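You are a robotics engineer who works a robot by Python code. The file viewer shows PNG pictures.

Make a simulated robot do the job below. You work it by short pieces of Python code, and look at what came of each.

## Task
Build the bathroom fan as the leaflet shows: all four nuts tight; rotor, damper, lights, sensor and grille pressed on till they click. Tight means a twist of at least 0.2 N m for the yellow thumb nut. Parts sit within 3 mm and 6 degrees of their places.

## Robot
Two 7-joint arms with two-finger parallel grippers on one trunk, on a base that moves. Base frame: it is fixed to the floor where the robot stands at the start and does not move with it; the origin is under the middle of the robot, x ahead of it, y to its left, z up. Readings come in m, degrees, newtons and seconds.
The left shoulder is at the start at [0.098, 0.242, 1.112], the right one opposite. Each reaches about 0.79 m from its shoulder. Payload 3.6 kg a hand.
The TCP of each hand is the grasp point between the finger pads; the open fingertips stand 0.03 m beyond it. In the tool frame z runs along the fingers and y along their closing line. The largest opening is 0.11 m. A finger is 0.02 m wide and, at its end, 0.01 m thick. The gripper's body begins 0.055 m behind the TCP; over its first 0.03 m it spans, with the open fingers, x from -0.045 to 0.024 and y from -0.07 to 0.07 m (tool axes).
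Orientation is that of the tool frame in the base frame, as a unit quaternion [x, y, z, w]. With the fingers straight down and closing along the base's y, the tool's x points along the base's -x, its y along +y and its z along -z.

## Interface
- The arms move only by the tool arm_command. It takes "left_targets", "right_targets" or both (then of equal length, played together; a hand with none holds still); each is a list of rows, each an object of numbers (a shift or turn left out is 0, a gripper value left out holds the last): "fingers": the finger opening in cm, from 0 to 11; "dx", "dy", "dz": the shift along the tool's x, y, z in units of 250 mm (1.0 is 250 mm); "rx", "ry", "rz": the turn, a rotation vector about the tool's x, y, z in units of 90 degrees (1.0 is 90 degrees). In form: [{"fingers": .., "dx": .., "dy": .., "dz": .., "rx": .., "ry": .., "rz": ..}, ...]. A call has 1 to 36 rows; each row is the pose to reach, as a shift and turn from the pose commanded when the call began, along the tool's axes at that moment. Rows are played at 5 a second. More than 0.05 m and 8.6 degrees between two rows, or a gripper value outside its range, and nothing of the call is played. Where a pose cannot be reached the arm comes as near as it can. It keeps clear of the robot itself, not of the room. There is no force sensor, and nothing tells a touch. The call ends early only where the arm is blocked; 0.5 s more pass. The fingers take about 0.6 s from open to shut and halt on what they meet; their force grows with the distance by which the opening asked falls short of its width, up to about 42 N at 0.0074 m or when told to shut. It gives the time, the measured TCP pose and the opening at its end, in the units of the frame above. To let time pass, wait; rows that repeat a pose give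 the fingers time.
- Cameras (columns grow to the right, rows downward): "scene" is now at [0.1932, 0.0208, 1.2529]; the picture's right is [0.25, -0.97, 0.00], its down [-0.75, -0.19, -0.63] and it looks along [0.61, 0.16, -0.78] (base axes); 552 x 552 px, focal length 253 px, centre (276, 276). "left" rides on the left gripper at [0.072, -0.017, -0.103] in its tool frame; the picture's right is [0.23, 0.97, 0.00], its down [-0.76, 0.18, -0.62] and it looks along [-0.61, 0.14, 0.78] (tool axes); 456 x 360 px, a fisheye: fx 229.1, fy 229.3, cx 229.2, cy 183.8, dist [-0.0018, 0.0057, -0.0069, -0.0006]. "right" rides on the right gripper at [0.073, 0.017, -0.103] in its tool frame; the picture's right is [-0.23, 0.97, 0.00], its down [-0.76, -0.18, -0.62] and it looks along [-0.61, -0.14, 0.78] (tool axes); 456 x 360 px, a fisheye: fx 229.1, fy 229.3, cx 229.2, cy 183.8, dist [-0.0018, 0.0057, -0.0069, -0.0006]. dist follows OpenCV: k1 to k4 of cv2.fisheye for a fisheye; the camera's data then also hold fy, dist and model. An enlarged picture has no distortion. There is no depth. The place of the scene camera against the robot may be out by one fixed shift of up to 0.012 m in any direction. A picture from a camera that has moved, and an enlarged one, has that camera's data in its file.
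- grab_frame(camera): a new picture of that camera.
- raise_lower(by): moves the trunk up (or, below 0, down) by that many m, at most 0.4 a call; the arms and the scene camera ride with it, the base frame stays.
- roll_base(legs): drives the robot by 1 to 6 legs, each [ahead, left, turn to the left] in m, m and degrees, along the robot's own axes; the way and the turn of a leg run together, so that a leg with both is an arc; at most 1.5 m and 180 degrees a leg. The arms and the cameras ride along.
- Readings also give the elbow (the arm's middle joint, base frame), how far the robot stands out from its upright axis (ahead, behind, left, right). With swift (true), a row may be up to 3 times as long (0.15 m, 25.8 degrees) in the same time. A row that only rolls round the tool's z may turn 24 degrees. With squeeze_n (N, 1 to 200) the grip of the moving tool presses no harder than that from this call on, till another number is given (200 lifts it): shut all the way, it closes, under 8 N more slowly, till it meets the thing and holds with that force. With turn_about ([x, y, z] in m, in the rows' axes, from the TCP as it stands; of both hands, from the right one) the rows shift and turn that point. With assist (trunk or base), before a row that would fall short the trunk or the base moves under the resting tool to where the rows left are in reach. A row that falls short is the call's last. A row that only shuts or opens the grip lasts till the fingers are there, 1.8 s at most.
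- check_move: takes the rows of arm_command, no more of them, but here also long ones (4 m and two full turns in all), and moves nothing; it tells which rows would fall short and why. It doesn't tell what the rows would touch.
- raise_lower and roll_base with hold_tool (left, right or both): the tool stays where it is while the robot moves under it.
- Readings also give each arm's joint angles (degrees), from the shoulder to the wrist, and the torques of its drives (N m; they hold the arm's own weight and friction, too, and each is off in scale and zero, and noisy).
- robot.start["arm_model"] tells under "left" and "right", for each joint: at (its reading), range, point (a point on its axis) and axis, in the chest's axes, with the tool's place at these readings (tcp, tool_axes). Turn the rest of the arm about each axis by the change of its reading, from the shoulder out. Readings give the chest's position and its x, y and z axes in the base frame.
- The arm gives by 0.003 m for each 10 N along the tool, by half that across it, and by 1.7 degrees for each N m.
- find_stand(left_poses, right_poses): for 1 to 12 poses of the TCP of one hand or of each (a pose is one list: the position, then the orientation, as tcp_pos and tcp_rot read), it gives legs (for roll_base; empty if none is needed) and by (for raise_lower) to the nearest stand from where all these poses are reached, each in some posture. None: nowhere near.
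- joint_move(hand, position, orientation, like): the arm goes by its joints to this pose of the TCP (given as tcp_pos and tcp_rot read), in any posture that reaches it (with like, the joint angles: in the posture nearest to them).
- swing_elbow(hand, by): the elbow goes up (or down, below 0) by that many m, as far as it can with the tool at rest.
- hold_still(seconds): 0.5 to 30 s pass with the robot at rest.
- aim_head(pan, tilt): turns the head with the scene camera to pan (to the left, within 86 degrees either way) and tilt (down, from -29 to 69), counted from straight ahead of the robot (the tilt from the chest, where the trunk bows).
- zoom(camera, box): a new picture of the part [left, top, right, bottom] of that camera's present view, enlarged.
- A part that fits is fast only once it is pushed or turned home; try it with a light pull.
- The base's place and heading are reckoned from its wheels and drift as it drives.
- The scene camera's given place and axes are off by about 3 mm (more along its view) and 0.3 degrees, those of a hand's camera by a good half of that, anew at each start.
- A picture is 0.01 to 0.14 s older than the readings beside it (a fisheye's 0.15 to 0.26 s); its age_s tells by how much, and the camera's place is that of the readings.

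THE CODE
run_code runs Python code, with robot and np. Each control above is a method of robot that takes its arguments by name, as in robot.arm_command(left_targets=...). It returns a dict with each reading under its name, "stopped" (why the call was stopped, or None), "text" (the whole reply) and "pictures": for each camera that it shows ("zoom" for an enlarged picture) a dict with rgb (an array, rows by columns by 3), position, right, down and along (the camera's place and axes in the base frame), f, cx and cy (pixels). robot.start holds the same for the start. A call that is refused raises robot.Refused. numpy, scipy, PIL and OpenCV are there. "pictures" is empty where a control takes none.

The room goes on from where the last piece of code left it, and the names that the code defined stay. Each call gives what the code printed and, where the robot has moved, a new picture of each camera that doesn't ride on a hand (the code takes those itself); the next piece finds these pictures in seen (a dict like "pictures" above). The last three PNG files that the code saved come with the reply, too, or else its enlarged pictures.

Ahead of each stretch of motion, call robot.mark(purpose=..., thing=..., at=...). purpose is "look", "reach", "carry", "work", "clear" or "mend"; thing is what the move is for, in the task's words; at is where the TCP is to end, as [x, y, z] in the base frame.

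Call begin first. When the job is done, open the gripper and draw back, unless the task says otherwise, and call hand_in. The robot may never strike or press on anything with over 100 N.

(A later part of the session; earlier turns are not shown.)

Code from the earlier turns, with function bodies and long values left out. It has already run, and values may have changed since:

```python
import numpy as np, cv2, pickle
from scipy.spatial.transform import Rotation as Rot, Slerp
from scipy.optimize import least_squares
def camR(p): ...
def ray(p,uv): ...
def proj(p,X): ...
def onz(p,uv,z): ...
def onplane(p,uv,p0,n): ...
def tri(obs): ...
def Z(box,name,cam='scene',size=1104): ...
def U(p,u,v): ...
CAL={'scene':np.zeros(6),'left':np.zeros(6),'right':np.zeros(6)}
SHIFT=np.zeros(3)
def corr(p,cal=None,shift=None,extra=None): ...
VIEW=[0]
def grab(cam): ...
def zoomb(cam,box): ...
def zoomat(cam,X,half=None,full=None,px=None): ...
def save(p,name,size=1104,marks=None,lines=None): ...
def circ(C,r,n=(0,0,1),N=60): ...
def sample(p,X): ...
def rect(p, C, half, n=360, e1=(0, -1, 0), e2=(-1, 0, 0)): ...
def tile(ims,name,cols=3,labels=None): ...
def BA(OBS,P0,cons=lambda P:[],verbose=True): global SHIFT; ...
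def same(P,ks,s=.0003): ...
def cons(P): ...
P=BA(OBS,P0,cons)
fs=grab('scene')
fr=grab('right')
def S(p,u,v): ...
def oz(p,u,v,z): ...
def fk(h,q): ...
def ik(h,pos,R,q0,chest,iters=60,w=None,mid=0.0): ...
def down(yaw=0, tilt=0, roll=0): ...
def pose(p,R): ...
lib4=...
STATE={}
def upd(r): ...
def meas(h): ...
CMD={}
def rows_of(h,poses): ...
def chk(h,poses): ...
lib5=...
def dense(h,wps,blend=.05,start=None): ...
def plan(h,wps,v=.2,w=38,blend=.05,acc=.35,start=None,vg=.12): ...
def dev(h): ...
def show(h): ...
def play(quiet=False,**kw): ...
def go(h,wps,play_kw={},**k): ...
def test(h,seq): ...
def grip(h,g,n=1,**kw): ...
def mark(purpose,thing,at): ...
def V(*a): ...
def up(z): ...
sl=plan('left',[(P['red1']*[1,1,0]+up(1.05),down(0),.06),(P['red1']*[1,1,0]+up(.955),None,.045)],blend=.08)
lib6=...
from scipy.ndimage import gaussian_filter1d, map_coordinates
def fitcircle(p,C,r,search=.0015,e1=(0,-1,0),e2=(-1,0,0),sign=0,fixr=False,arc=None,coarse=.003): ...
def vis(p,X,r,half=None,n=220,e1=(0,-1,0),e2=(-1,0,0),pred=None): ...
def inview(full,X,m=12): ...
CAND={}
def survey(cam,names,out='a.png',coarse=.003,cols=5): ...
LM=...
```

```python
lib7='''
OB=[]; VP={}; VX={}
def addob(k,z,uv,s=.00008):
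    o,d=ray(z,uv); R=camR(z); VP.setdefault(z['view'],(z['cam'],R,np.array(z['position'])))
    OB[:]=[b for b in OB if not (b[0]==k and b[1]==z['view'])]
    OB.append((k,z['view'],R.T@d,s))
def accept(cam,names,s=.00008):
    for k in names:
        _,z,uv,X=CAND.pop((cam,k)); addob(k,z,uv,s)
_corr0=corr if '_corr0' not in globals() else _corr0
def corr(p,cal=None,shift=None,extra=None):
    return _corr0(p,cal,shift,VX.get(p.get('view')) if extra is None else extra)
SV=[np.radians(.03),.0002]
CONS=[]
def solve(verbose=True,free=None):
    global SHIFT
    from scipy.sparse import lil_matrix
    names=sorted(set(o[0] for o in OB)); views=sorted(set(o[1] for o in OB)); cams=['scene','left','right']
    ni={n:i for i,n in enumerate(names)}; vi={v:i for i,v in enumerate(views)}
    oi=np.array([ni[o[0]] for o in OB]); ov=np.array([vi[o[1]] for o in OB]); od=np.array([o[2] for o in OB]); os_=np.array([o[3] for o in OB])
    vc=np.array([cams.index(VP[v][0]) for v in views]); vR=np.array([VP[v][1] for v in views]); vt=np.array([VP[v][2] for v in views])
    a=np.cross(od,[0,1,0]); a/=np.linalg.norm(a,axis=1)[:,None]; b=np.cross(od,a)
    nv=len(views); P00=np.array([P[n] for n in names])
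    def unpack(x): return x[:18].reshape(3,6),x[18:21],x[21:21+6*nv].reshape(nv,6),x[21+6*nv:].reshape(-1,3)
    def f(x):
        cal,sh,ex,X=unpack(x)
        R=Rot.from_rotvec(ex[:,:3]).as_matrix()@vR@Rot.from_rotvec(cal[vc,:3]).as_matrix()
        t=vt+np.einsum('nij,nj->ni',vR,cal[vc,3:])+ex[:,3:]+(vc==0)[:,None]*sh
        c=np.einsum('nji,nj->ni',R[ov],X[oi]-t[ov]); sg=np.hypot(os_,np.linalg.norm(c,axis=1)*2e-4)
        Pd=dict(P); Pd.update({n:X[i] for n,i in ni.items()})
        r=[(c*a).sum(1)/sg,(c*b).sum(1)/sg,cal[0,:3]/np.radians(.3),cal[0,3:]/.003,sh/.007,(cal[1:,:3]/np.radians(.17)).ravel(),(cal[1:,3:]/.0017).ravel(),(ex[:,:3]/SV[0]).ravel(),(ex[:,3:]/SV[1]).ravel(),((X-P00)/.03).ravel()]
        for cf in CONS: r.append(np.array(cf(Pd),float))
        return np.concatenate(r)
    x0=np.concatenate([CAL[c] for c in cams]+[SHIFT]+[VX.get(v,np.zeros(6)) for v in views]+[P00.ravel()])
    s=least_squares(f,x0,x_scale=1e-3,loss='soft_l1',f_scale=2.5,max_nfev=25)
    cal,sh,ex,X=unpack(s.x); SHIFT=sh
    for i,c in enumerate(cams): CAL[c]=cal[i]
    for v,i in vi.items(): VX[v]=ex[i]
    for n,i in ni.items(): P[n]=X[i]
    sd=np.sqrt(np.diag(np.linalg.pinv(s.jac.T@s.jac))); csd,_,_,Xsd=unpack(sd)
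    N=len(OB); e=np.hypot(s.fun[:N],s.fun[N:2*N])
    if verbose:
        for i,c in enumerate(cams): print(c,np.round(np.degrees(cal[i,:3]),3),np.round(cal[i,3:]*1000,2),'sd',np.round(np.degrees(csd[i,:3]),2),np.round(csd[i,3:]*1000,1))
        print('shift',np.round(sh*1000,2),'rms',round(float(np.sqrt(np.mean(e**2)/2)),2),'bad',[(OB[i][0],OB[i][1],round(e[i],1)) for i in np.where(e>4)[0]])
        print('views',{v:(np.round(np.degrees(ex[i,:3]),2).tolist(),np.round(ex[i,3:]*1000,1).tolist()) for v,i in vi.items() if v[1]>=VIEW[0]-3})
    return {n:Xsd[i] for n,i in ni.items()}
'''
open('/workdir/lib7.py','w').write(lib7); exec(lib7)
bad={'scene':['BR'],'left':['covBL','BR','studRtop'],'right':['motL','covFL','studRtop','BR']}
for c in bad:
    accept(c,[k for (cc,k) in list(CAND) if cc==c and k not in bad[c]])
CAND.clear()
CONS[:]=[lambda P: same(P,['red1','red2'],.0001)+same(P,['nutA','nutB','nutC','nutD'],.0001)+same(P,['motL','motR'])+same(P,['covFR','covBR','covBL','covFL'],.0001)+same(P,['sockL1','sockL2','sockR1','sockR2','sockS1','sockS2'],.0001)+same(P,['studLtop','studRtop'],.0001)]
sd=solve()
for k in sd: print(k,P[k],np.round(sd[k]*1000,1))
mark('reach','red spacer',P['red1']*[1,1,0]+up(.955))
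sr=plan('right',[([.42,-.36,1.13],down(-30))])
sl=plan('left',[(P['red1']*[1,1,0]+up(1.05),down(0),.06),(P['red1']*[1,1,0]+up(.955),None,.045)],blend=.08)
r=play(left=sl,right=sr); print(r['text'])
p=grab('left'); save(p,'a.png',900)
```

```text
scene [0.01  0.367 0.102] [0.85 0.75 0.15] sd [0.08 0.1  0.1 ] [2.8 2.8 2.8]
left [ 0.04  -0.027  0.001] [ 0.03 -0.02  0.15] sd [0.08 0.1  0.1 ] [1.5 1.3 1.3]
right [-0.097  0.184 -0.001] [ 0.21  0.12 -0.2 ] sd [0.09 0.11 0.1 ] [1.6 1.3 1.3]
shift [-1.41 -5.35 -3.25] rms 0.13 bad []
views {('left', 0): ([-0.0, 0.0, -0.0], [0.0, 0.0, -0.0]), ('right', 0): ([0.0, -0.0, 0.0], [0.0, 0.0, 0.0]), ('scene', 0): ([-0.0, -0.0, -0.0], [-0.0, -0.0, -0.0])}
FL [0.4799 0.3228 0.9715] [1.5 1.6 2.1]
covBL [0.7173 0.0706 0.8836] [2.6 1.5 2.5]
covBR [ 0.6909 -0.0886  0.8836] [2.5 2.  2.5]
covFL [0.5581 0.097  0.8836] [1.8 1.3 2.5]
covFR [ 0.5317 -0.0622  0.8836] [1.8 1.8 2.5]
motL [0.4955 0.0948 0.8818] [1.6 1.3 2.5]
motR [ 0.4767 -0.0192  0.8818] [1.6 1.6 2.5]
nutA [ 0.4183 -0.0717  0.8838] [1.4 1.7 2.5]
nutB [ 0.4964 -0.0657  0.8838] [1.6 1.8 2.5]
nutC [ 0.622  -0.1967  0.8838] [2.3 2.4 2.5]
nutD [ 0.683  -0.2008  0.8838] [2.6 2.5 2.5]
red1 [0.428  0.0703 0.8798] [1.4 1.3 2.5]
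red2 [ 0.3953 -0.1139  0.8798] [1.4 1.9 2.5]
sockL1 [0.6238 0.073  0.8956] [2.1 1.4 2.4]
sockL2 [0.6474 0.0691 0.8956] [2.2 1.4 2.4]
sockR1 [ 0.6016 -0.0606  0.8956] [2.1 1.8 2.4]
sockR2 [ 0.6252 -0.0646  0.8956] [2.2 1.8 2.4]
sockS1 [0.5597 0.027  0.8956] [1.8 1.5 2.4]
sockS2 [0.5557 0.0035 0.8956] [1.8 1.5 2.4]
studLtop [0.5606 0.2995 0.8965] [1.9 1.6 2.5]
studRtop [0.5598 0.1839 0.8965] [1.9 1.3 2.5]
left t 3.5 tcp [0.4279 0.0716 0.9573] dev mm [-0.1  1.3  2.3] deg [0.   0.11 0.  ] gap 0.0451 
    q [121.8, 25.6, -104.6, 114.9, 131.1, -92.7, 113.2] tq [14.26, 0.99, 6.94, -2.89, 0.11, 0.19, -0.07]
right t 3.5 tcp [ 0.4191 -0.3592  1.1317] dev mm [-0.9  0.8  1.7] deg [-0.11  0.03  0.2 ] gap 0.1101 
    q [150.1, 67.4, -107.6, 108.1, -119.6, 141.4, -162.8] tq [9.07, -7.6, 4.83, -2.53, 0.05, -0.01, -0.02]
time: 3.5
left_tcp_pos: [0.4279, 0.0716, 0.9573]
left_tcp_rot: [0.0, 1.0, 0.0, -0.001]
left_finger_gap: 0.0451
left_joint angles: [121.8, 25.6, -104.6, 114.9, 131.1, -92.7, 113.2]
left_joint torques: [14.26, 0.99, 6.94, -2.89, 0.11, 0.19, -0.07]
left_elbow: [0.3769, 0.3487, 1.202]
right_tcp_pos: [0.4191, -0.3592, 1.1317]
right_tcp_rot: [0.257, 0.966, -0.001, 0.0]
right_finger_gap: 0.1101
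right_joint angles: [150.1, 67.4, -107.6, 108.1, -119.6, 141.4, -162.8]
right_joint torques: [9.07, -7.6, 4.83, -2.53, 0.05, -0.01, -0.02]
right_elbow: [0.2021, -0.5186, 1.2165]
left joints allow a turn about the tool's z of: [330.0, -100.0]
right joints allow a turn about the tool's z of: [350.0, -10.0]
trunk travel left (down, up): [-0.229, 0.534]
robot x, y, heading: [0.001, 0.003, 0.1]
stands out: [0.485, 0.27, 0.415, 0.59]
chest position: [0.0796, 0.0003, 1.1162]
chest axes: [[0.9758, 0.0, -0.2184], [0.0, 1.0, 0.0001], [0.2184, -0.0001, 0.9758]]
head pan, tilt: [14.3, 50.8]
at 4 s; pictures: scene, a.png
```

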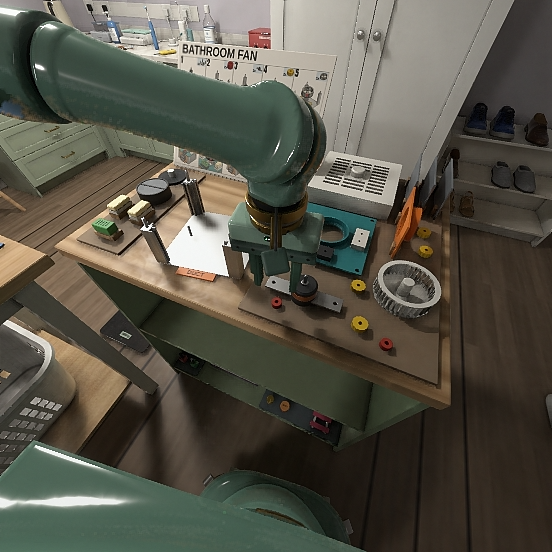

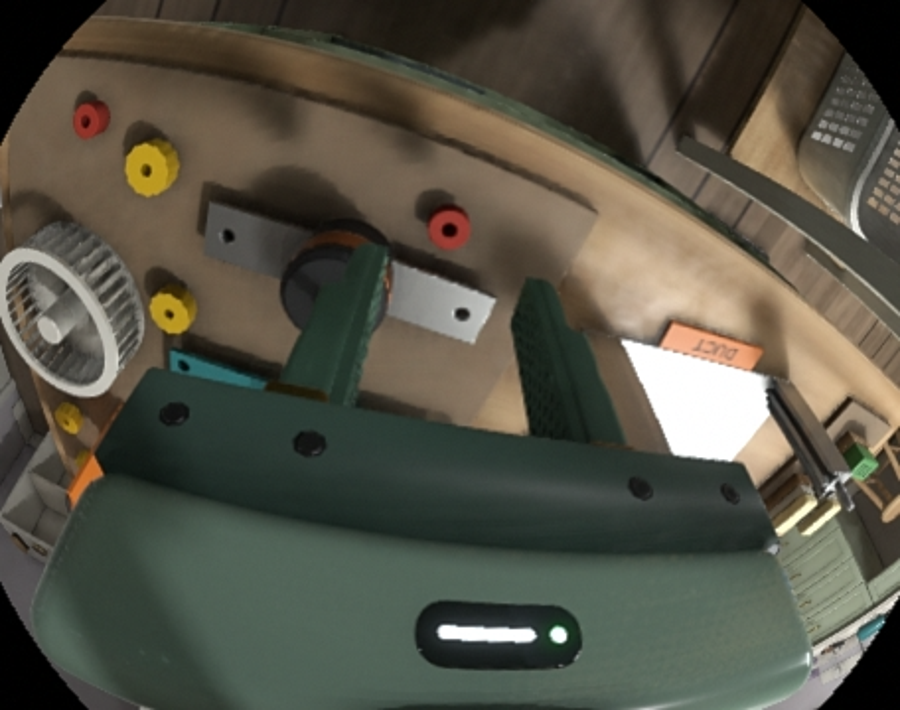

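```python
fl=grab('left'); fs=grab('scene'); fr=grab('right')
s=456/900
for k,uv in (('motL',(462*s,314*s)),('motR',(228*s,236*s))):
    X=onz(corr(fl),uv,.8818); print(k,P[k],'->',X); P[k+'2']=X; LM[k+'2']=(.0038,1); LM.pop(k)
for k in LM:
    if k.startswith('red'): LM[k]=(.0033,1)
    if k.startswith('nut'): LM[k]=(.0032,1)
    if k.startswith('cov'): LM[k]=(.0044,0)
P['BR']=V(.6405,.1605,.9715)
i1,l1=survey('left',['red1','red2','nutA','nutB','nutC','motL2','motR2','covFR','FL'],None)
i2,l2=survey('scene',['red1','red2','nutA','nutB','nutC','nutD','motR2','covFR','covBR','sockR1','FL','studLtop'],None)
tile(i1+i2,'a.png',5,l1+l2)
survey('right',LM,'b.png')
save(fr,'c.png',900)
```

```text
motL [0.4955 0.0948 0.8818] -> [0.4652 0.0836 0.8818]
motR [ 0.4767 -0.0192  0.8818] -> [ 0.446  -0.0299  0.8818]
at 4 s; pictures: a.png, b.png, c.png
```

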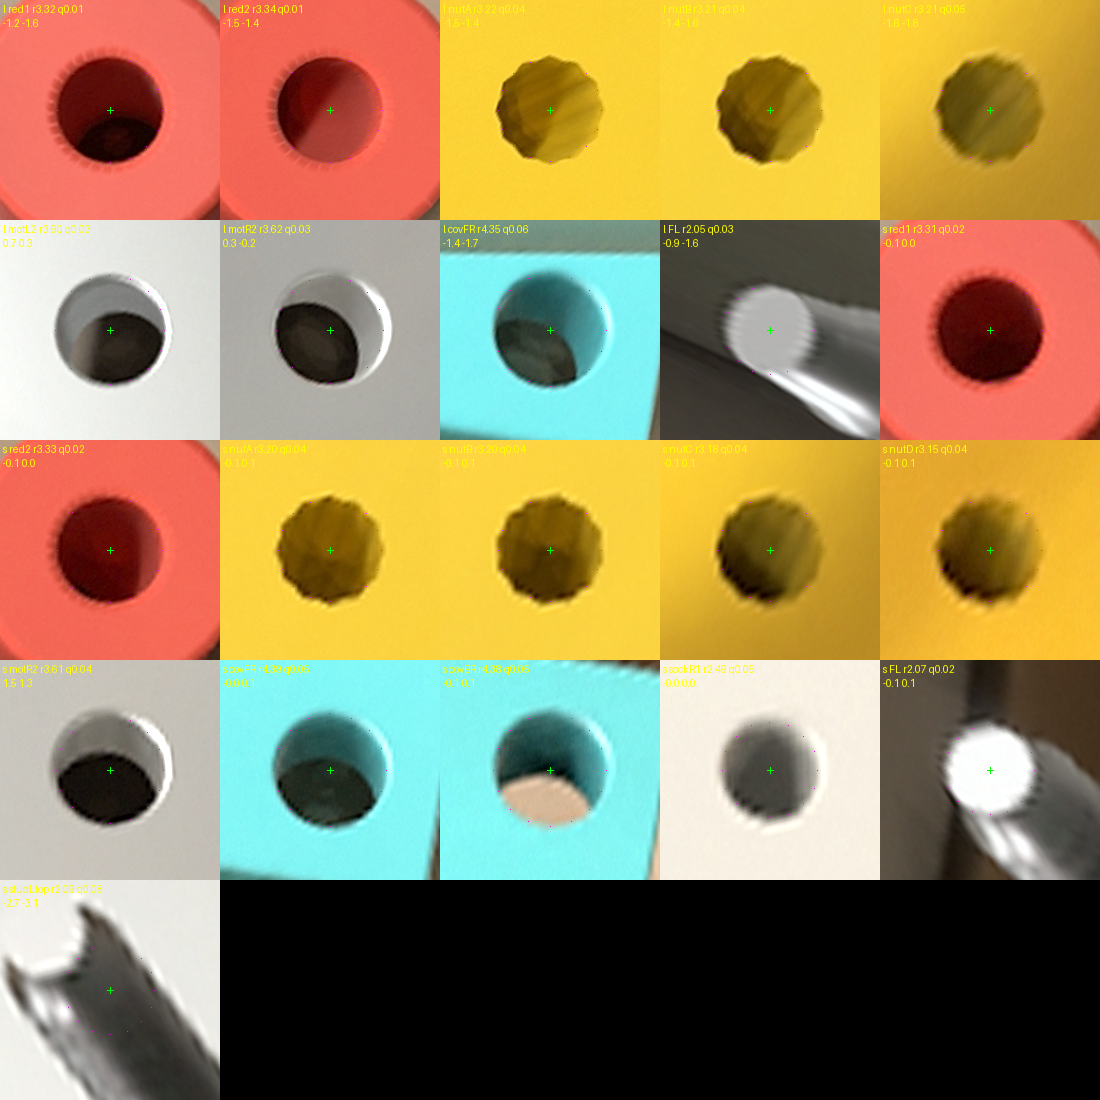

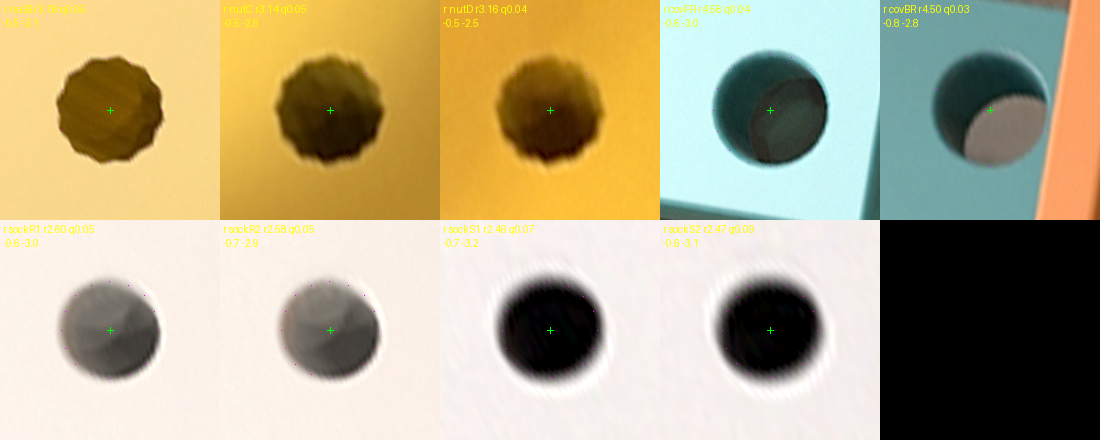

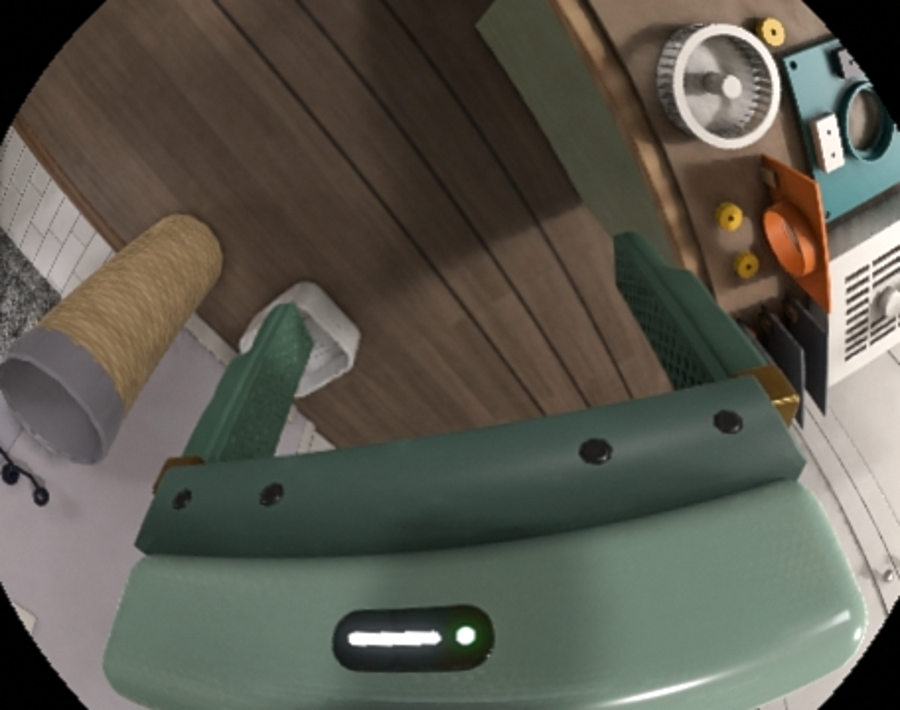

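```python
CAND.pop(('scene','studLtop'))
for c in ('scene','left','right'): accept(c,[k for (cc,k) in list(CAND) if cc==c])
CONS.append(lambda P: same(P,['motL','motL2','motR2']))
SV[:]=[np.radians(.06),.0006]
sd=solve()
for k in sd: print(k,P[k],np.round(sd[k]*1000,1))
def toolpose(full):
    # tool pose with the camera's finer axes (nominal mount from a first reading)
    return meas(full['cam'])
z=zoomat('left',P['red1'],half=.016,full=fl); print('spacer outer',fitcircle(z,P['red1'],.009,.0015,coarse=.001))
z2=zoomat('left',P['red1']+V(0.01,0,.02),half=.05,full=fl)
p,R=meas('left'); g=STATE['left_finger_gap']/2
L=[[p+R@V(x,s*y,.03) for x,y in ((.01,g),(-.01,g),(-.01,g+.01),(.01,g+.01),(.01,g))] for s in (1,-1)]
save(z2,'a.png',lines=L+[circ(P['red1']*[1,1,0]+up(.866),.009)])
z3=zoomat('scene',P['red1']+V(0.01,0,.04),half=.06,full=fs)
save(z3,'b.png',lines=L+[circ(P['red1']*[1,1,0]+up(.866),.009)])
```

```text
scene [-0.019  0.425  0.165] [ 0.83  0.9  -0.02] sd [0.07 0.08 0.08] [2.8 2.8 2.8]
left [ 0.07  -0.063  0.029] [0.8  0.08 0.67] sd [0.06 0.07 0.08] [1.2 1.2 1.3]
right [-0.045  0.108  0.068] [-0.45 -0.19 -1.17] sd [0.07 0.09 0.09] [1.1 1.2 1.2]
shift [-2.64 -5.58 -3.  ] rms 0.15 bad []
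views {('left', 0): ([-0.01, -0.01, -0.05], [-0.3, -0.1, 0.2]), ('left', 1): ([0.01, 0.01, 0.04], [0.3, 0.2, -0.2]), ('right', 0): ([-0.01, -0.02, 0.02], [-0.1, -0.2, 0.0]), ('right', 1): ([0.02, -0.0, -0.02], [0.1, 0.2, 0.0]), ('scene', 0): ([-0.0, -0.0, -0.01], [-0.0, -0.0, -0.0]), ('scene', 1): ([-0.01, -0.0, -0.01], [0.0, -0.0, 0.0])}
FL [0.48   0.3233 0.9703] [1.4 1.4 1.4]
covBL [0.7179 0.0696 0.8821] [1.6 1.4 1.4]
covBR [ 0.6912 -0.0902  0.8821] [1.5 1.3 1.4]
covFL [0.5582 0.0964 0.8821] [1.3 1.3 1.4]
covFR [ 0.5315 -0.0634  0.8821] [1.3 1.2 1.4]
motL [0.4954 0.0943 0.8803] [1.3 1.2 1.4]
motL2 [0.4668 0.0849 0.8803] [1.3 1.2 1.4]
motR [ 0.4763 -0.0202  0.8803] [1.2 1.2 1.4]
motR2 [ 0.4471 -0.0296  0.8802] [1.2 1.1 1.4]
nutA [ 0.4176 -0.0728  0.8823] [1.2 1.1 1.4]
nutB [ 0.496  -0.0669  0.8823] [1.2 1.2 1.4]
nutC [ 0.622  -0.1987  0.8823] [1.4 1.3 1.4]
nutD [ 0.6832 -0.2028  0.8823] [1.5 1.3 1.4]
red1 [0.4275 0.0698 0.8783] [1.2 1.2 1.4]
red2 [ 0.3944 -0.1152  0.8783] [1.2 1.1 1.4]
sockL1 [0.6242 0.0722 0.8941] [1.4 1.3 1.4]
sockL2 [0.6479 0.0682 0.894 ] [1.4 1.3 1.4]
sockR1 [ 0.6017 -0.062   0.8941] [1.4 1.2 1.4]
sockR2 [ 0.6254 -0.066   0.8941] [1.4 1.2 1.4]
sockS1 [0.5597 0.0261 0.8941] [1.3 1.2 1.4]
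sockS2 [0.5557 0.0025 0.8941] [1.3 1.2 1.4]
studLtop [0.561  0.2997 0.8951] [1.4 1.4 1.4]
studRtop [0.56   0.1837 0.8951] [1.4 1.3 1.4]
spacer outer (array([0.4275, 0.0698, 0.8783]), np.float64(0.008971683850482944), 0.013635343488326863)
at 4 s; pictures: a.png, b.png
```

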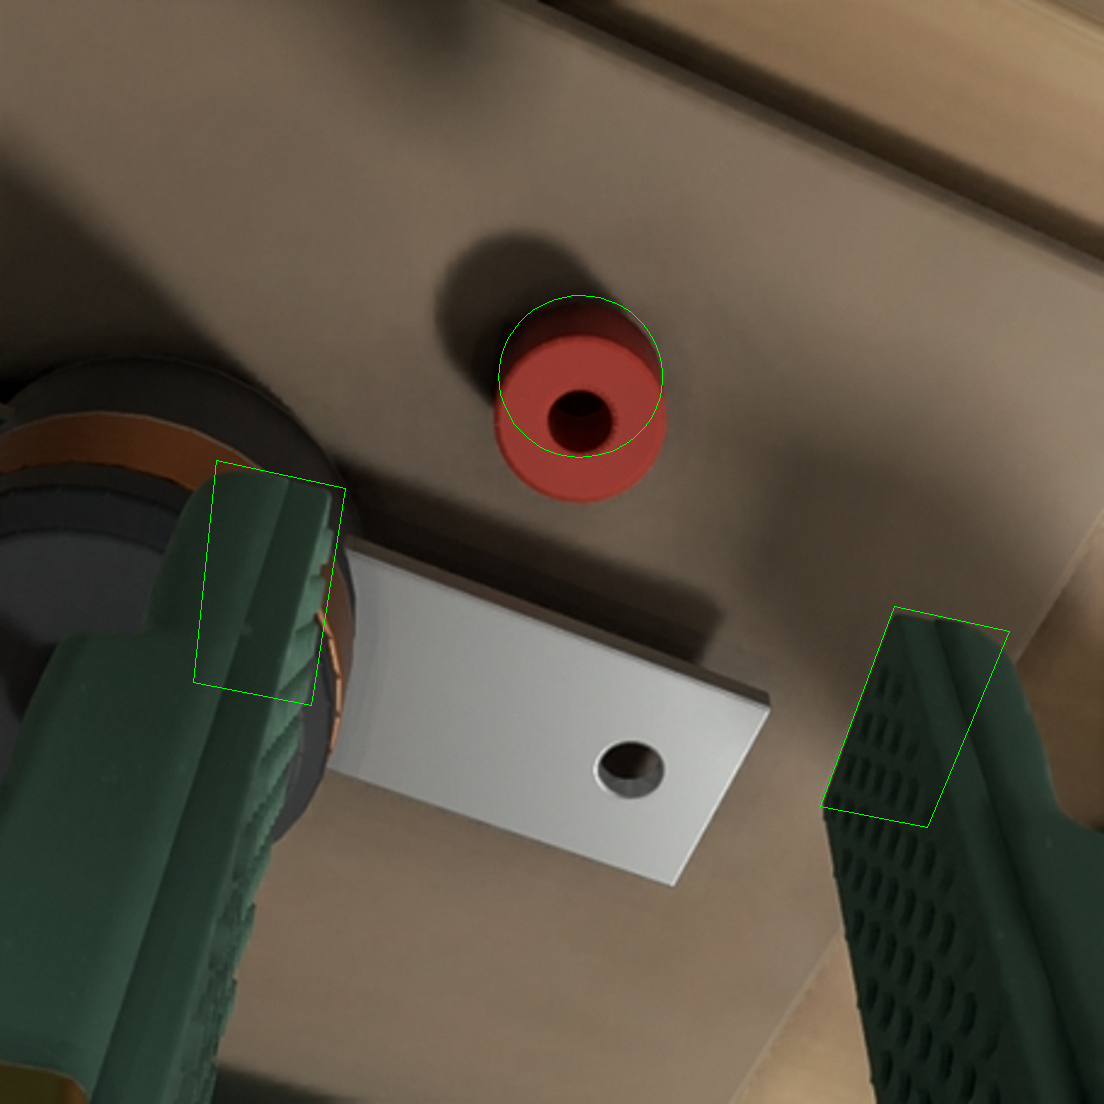

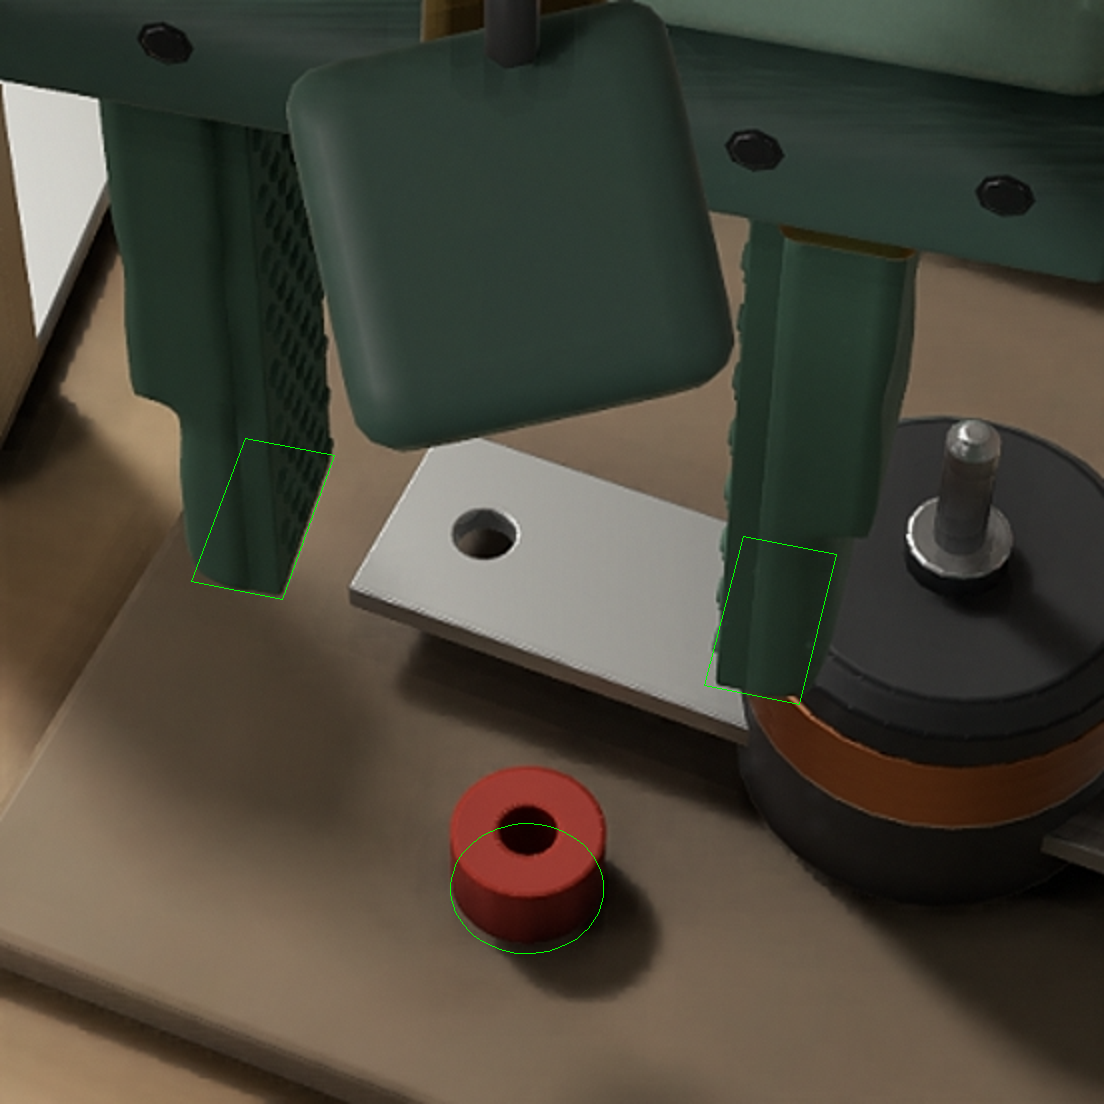

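```python
T=V(P['red1'][0],P['red1'][1]-.001,.899)
mark('reach','red spacer',T)
go('left',[(T+up(.038),down(-20),.03),(T,None,None)],v=.1,blend=.01)
fl=grab('left')
z=zoomat('left',P['red1'],half=.03,full=fl)
def fingers(h):
    p,R=meas(h); g=STATE[h+'_finger_gap']/2
    return [[p+R@V(x,s*y,.03) for x,y in ((.01,g),(-.01,g),(-.01,g+.01),(.01,g+.01),(.01,g))] for s in (1,-1)]
save(z,'a.png',800,lines=fingers('left'),marks=[P['red1']])
X,r_,q=fitcircle(z,P['red1'],.0033,.0004,sign=1); print(X,r_,q,(X-meas('left')[0])*1000)
```

```text
left t 5.6 tcp [0.4263 0.0702 0.8991] dev mm [-1.2  1.4  0.1] deg [ 0.09 -0.13 -0.04] gap 0.0295 
    q [111.5, 25.6, -104.1, 115.2, 120.6, -92.5, 95.8] tq [14.06, 0.36, 7.12, -1.72, 0.04, 0.24, -0.02]
[0.4269 0.0694 0.8783] 0.00335371652309982 0.030893925677265243 [  0.6125  -0.7874 -20.8155]
at 6 s; pictures: scene, a.png
```

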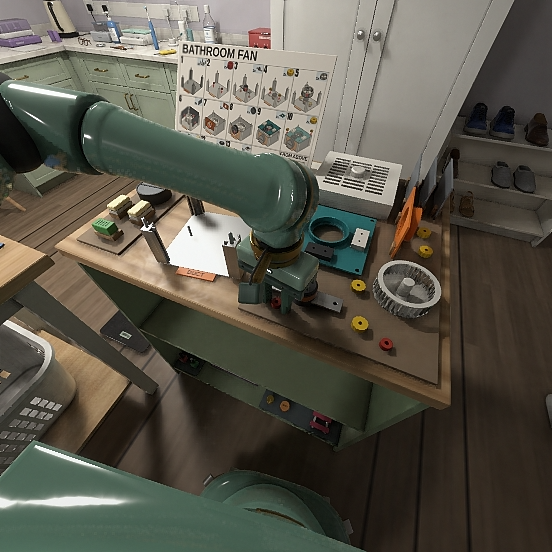

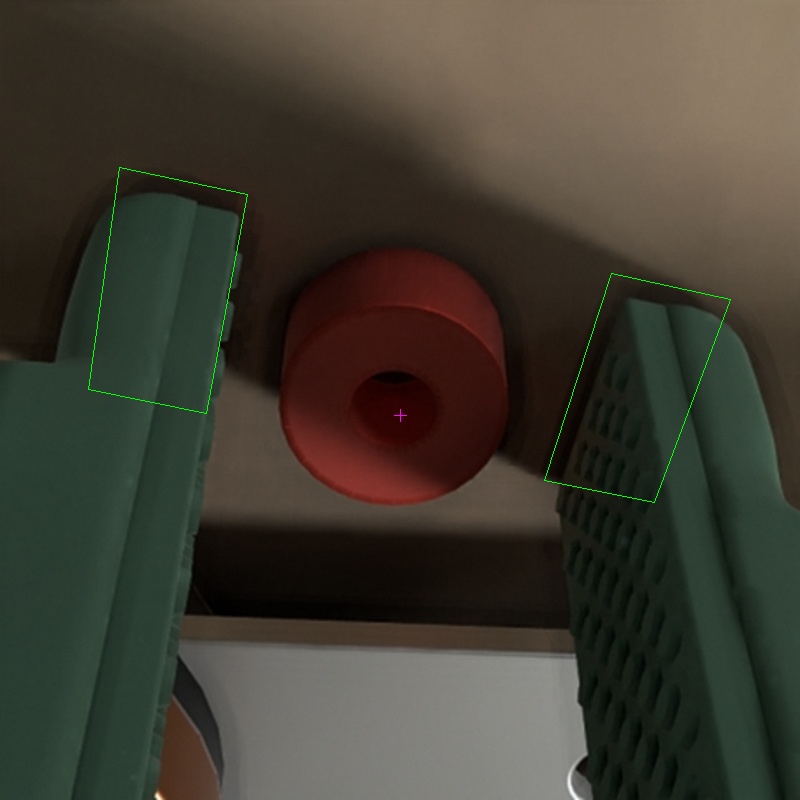

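```python
MNT={'left':[],'right':[]}
def logmount(full):
    h=full['cam']; p,R=meas(h); MNT[h].append((R.T@(full['position']-p),R.T@camR(full)))
logmount(fl); print(MNT['left'][-1][0])
for h in ('left','right'):
    R=Rot.from_quat(robot.start[h+'_tcp_rot']).as_matrix(); p=np.array(robot.start[h+'_tcp_pos']); _,Rc,t=VP[(h,0)]
    MNT[h].append((R.T@(t-p),R.T@Rc)); print(h,MNT[h][-1][0])
print('view1', Rot.from_quat([0,1,0,-.001]).as_matrix().T@(VP[('left',1)][2]-V(0.4279, 0.0716, 0.9573)))
mark('reach','red spacer',CMD['left'][0])
grip('left',0,squeeze_n=20)
fl=grab('left'); logmount(fl); print(MNT['left'][-1][0])
z=zoomat('left',P['red1'],half=.03,full=fl)
save(z,'a.png',800,lines=fingers('left'),marks=[P['red1']])
X,r_,q=fitcircle(z,P['red1'],.0033,.0004,sign=1); print(X,r_,q,(X-meas('left')[0])*1000)
```

```text
[ 0.0707 -0.0168 -0.105 ]
left [ 0.071  -0.0157 -0.1046]
right [ 0.0729  0.0171 -0.1026]
view1 [ 0.0716 -0.018  -0.103 ]
left t 7.1 tcp [0.4265 0.0699 0.8992] dev mm [-1.   1.1  0.2] deg [ 0.04  0.23 -0.15] gap 0.0161 
    q [111.6, 25.5, -104.1, 115.0, 120.9, -92.5, 95.7] tq [14.22, 0.84, 6.95, -2.14, 0.13, 0.19, -0.09]
[ 0.0709 -0.0164 -0.1037]
[0.4276 0.0709 0.8783] 0.0034554112971757873 0.07849900415835807 [  1.0513   1.0259 -20.9155]
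at 7 s; pictures: scene, a.png
```

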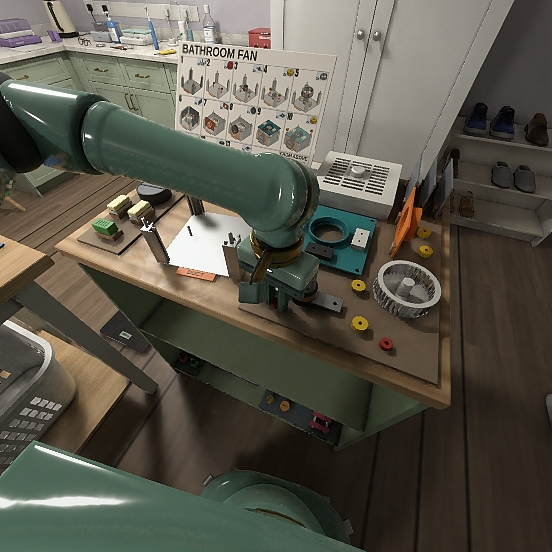

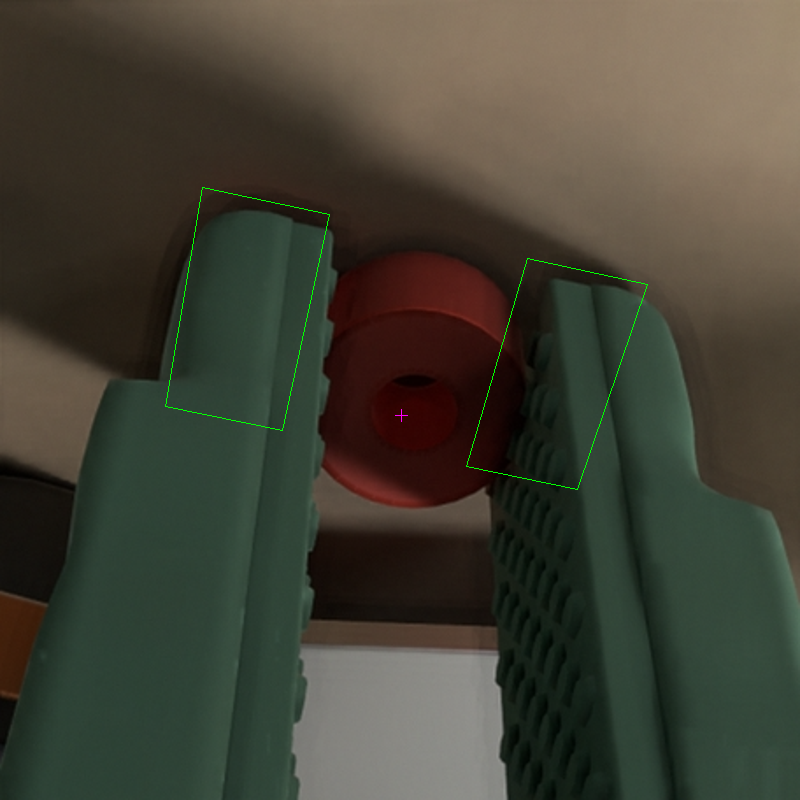

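```python
lib8='''
HELD={}
def hold(h,name,X,full):
    c=corr(full); HELD[name]=camR(c).T@(np.array(X)-c['position'])
def where(name,full):
    c=corr(full); return c['position']+camR(c)@HELD[name]
def aim(h,X,target,R=None):
    p0,R0,_=CMD[h]; R=R0 if R is None else R
    return np.array(target)-R@(R0.T@(np.array(X)-p0))
def xy(X,z): return V(X[0],X[1],z)
M0={'left':(V(.0713,-.0168,-.1037),None),'right':(V(.0725,.017,-.103),None)}
def camdev(h,full=None):
    full=full or grab(h); logmount(full)
    t=np.mean([m[0] for m in MNT[h]],0); Rm=Rot.from_matrix([m[1] for m in MNT[h]]).mean().as_matrix()
    R=camR(full)@Rm.T; p=full['position']-R@t
    return p,R,(p-CMD[h][0])*1000,np.degrees(Rot.from_matrix(R@CMD[h][1].T).as_rotvec())
def cd(h,full=None):
    p,R,d,a=camdev(h,full); print('  cam-tcp',p,'dev',np.round(d,2),np.round(a,2)); return d
'''
open('/workdir/lib8.py','w').write(lib8); exec(lib8)
cd('left',fl)
hold('left','part',X,fl)
T=aim('left',X,xy(P['studRtop'],.928))
mark('carry','red spacer',T)
p=CMD['left'][0]
go('left',[(xy(p,1.04),),(xy(T,1.04),),(T,)],blend=.06)
fl=grab('left'); cd('left',fl)
Xh=where('part',fl); print(Xh)
z=zoomat('left',Xh-up(.015),half=.03,full=fl)
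save(z,'a.png',800,marks=[Xh,P['studRtop']])
X2,r_,q=fitcircle(z,Xh,.0033,.0004,sign=1); print(X2-Xh,r_,q)
i1,l1=survey('left',['studRtop','studLtop','FL','BR','motL2','motR2','covFL','sockL1','sockS1','nutA','nutB'],'b.png',coarse=.002)
```

```text
cam-tcp [0.4266 0.07   0.8987] dev [-0.97  1.15 -0.26] [ 0.08  0.17 -0.08]
left t 10.4 tcp [0.5592 0.1844 0.9506] dev mm [-0.8  2.8  1.9] deg [ 0.04  0.23 -0.04] gap 0.0161 
    q [112.5, 35.4, -98.8, 90.2, 131.3, -105.4, 67.2] tq [16.74, 0.5, 7.45, -2.38, 0.12, 0.18, -0.06]
  cam-tcp [0.5592 0.1834 0.95  ] dev [-0.76  1.85  1.32] [0.01 0.15 0.01]
[0.5603 0.1841 0.9294]
[0.0001 0.0002 0.    ] 0.003119582289514945 0.08910350739371697
at 10 s; pictures: scene, a.png, b.png
```

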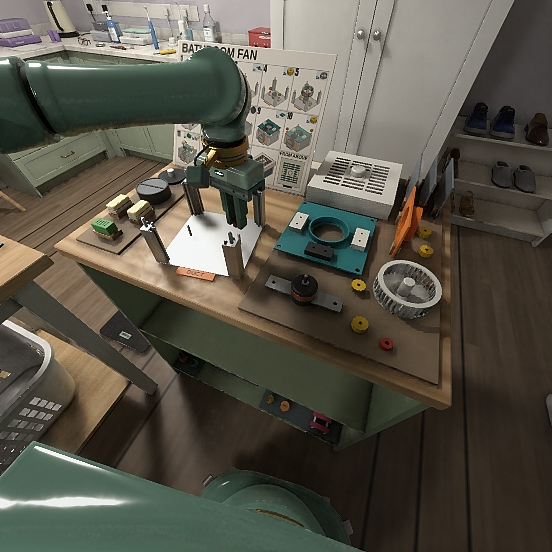

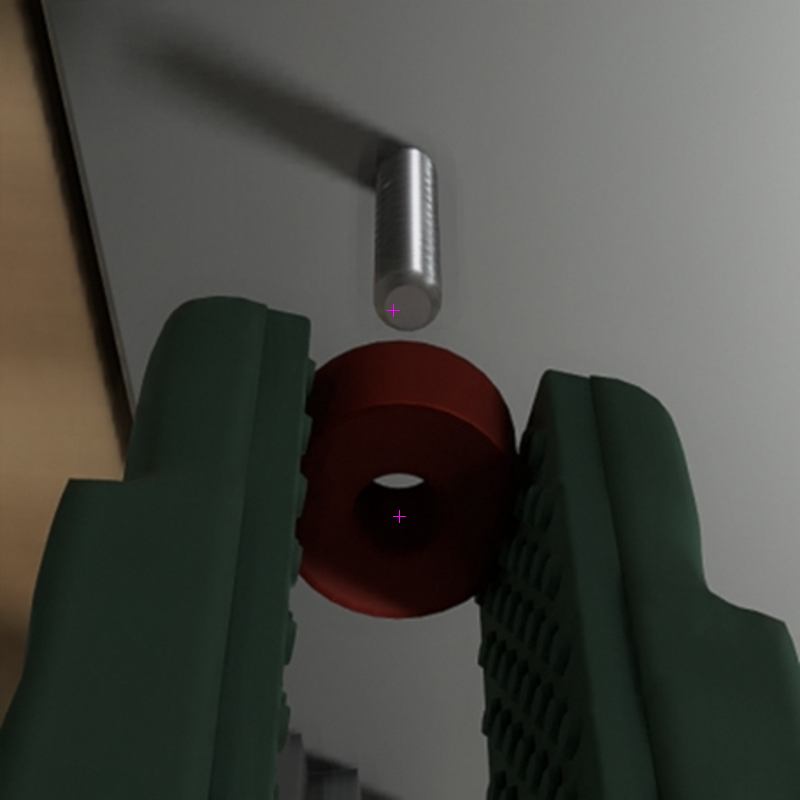

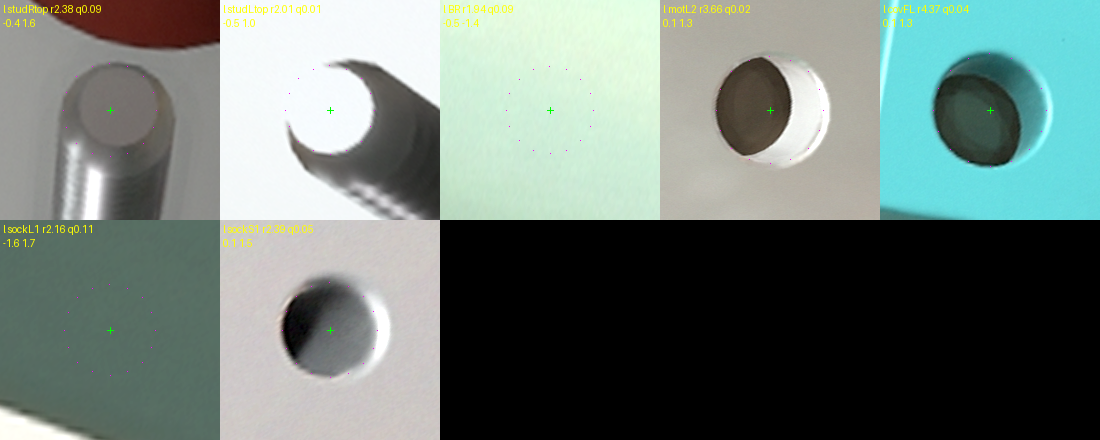

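```python
lib9='''
FIX={'studLtop','studRtop','FL','BR'}
def survey(cam,names,out='a.png',coarse=.0025,cols=5,full=None):
    full=full or grab(cam); ims=[]; lab=[]
    for k in names:
        if not inview(full,P[k]): continue
        r,sg=LM[k]
        z=zoomat(cam,P[k],half=max(r*1.6+coarse+.003,.012),full=full)
        X,rr,q=fitcircle(z,P[k],r,search=.0004,sign=sg,coarse=coarse,fixr=k in FIX)
        CAND[(cam,k)]=(k,z,proj(corr(z),X),X)
        ims.append(vis(z,X,rr)); d=(X-P[k])*1000
        lab.append('%s %s r%.2f q%.2f'%(cam[0],k,rr*1000,q)); print(lab[-1],np.round(d[:2],2))
    if out: tile(ims,out,cols,lab)
    return ims,lab
'''
open('/workdir/lib9.py','w').write(lib9); exec(lib9)
CAND.clear()
survey('left',['studRtop','studLtop','motL2','covFL','sockS1'],'b.png')
accept('left',['studRtop','studLtop','motL2','covFL','sockS1'])
sd=solve()
for k in ['studRtop','studLtop','red1','FL']: print(k,P[k])
Xh=where('part',fl); print('held',Xh)
Xs=onz(corr(CANDz:=zoomat('left',P['studRtop'],half=.012,full=fl)),proj(corr(CANDz),fitcircle(CANDz,P['studRtop'],.002,.0004,fixr=True,coarse=.001)[0]),P['studRtop'][2]); print('stud in this view',Xs)
```

```text
l studRtop r2.00 q0.11 [0.   1.17]
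l studLtop r2.00 q0.01 [-0.51  1.02]
l motL2 r3.66 q0.02 [0.14 1.26]
l covFL r4.38 q0.04 [0.08 1.35]
l sockS1 r2.39 q0.05 [0.09 1.47]
scene [-0.02   0.416  0.154] [0.81 0.84 0.03] sd [0.07 0.08 0.08] [2.8 2.8 2.8]
left [ 0.074 -0.075  0.041] [0.85 0.54 1.16] sd [0.06 0.07 0.08] [1.1 1.1 1.2]
right [-0.043  0.115  0.054] [-0.02  0.13 -0.88] sd [0.07 0.08 0.09] [1.  1.2 1.2]
shift [-2.25 -5.34 -3.06] rms 0.19 bad []
views {('left', 1): ([0.01, 0.01, 0.07], [0.2, 0.3, -0.3]), ('left', 4): ([-0.0, 0.0, -0.07], [0.1, -0.6, 0.1]), ('right', 1): ([0.02, -0.01, -0.02], [0.2, 0.2, 0.0]), ('scene', 1): ([-0.01, 0.0, -0.01], [0.0, 0.0, 0.0])}
studRtop [0.5608 0.1841 0.8947]
studLtop [0.5616 0.3003 0.8948]
red1 [0.4282 0.0702 0.8779]
FL [0.4805 0.3239 0.9701]
held [0.5609 0.1834 0.9295]
stud in this view [0.5607 0.1841 0.8947]
at 10 s; pictures: b.png
```

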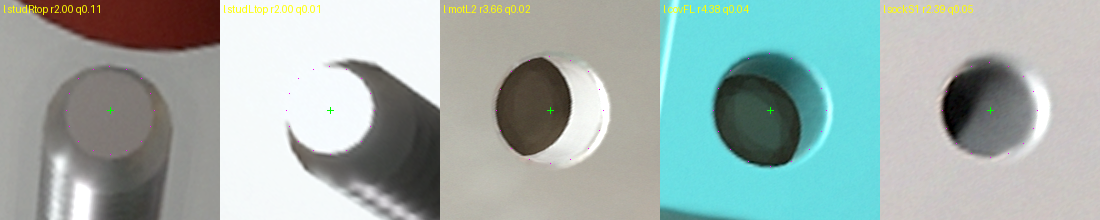

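```python
T=aim('left',Xh,xy(P['studRtop'],.901))
mark('carry','red spacer',T-up(.026))
go('left',[(T+up(.012),),(T,)],v=.04,blend=.005)
fl=grab('left'); cd('left',fl)
Xh=where('part',fl); print(Xh)
z=zoomat('left',Xh,half=.02,full=fl)
save(z,'a.png',600,marks=[Xh,P['studRtop']],lines=[circ(Xh,.009)])
```

```text
left t 11.7 tcp [0.5598 0.1829 0.9209] dev mm [-0.1  0.6  0.7] deg [ 0.04  0.23 -0.04] gap 0.0161 
    q [109.0, 35.4, -98.9, 90.4, 127.1, -102.4, 66.1] tq [16.84, -0.17, 7.53, -1.94, -0.01, 0.31, -0.06]
  cam-tcp [0.5592 0.1823 0.9212] dev [-0.67 -0.    0.9 ] [ 0.06  0.18 -0.08]
[0.5607 0.1828 0.9005]
at 12 s; pictures: scene, a.png
```

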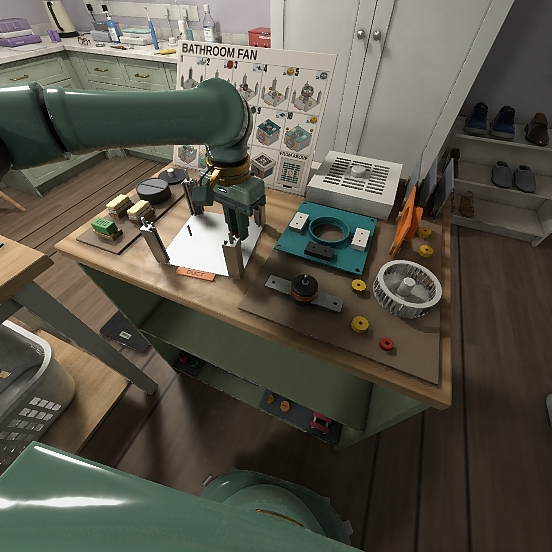

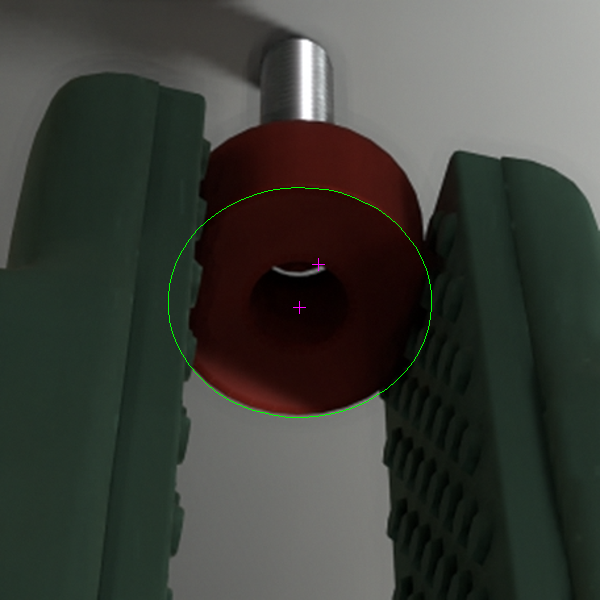

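```python
T=CMD['left'][0]-up(.0255)
go('left',[(T,)],v=.04)
fl=grab('left'); cd('left',fl)
Xh=where('part',fl); print(Xh)
z=zoomat('left',Xh,half=.025,full=fl)
save(z,'a.png',600,marks=[Xh,P['studRtop']],lines=[circ(Xh,.009)])
```

```text
left t 13.0 tcp [0.5591 0.1828 0.8954] dev mm [-0.8  0.5  0.7] deg [ 0.04  0.23 -0.04] gap 0.0161 
    q [106.0, 35.4, -99.1, 90.2, 123.5, -99.8, 65.1] tq [16.58, -0.16, 7.43, -2.14, -0.05, 0.25, -0.11]
  cam-tcp [0.5588 0.1838 0.8959] dev [-1.09  1.5   1.11] [-0.04  0.08 -0.09]
[0.5603 0.1845 0.8753]
at 13 s; pictures: scene, a.png
```

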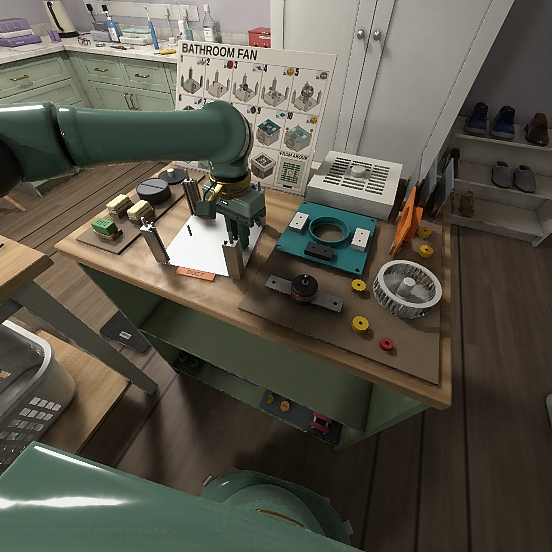

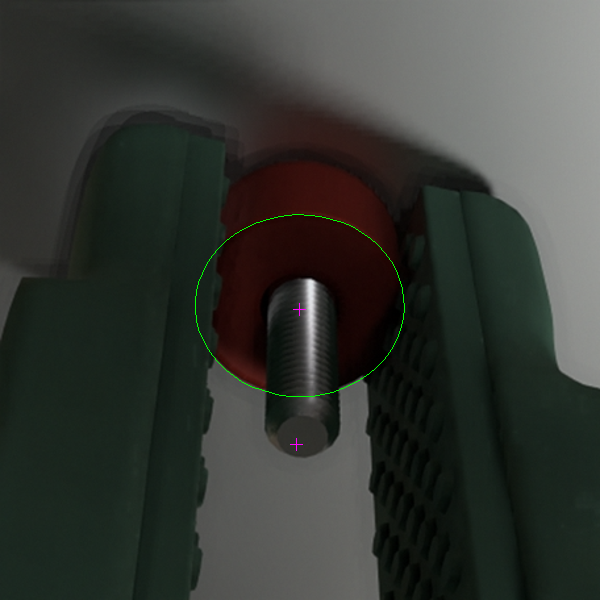

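```python
p=CMD['left'][0]
mark('clear','red spacer',xy(p,1.0))
grip('left',.03,quiet=True)
T=xy(P['red2'],.93)+V(.0008,-.001,0)
mark('reach','red spacer',T)
s=plan('left',[(xy(p,.97),),(xy(p,1.04),),(xy(T,1.02),down(0),.032),(T,)],blend=.06)
print(test('left',s))
play(left=s)
fl=grab('left'); cd('left',fl)
survey('left',['red2','nutA','nutB','motR2','motL2'],'b.png')
save(fl,'a.png',700)
```

```text
every row is in reach
left t 17.4 tcp [ 0.3938 -0.1152  0.9305] dev mm [-2.   0.7  0.5] deg [-0.11  0.23  0.  ] gap 0.0318 
    q [122.1, -9.4, -106.2, 91.0, 134.5, -84.4, 118.6] tq [13.33, 4.25, 6.57, -3.73, 0.02, 0.29, -0.1]
  cam-tcp [ 0.3928 -0.1165  0.9315] dev [-2.97 -0.5   1.5 ] [-0.14  0.22 -0.06]
l red2 r3.34 q0.01 [ 0.01 -0.73]
l nutA r3.56 q0.16 [-2.71  2.42]
l nutB r2.83 q0.15 [-1.33 -0.5 ]
l motR2 r3.94 q0.02 [ 0.23 -0.64]
l motL2 r3.95 q0.03 [ 0.1  -1.05]
at 17 s; pictures: scene, b.png, a.png
```

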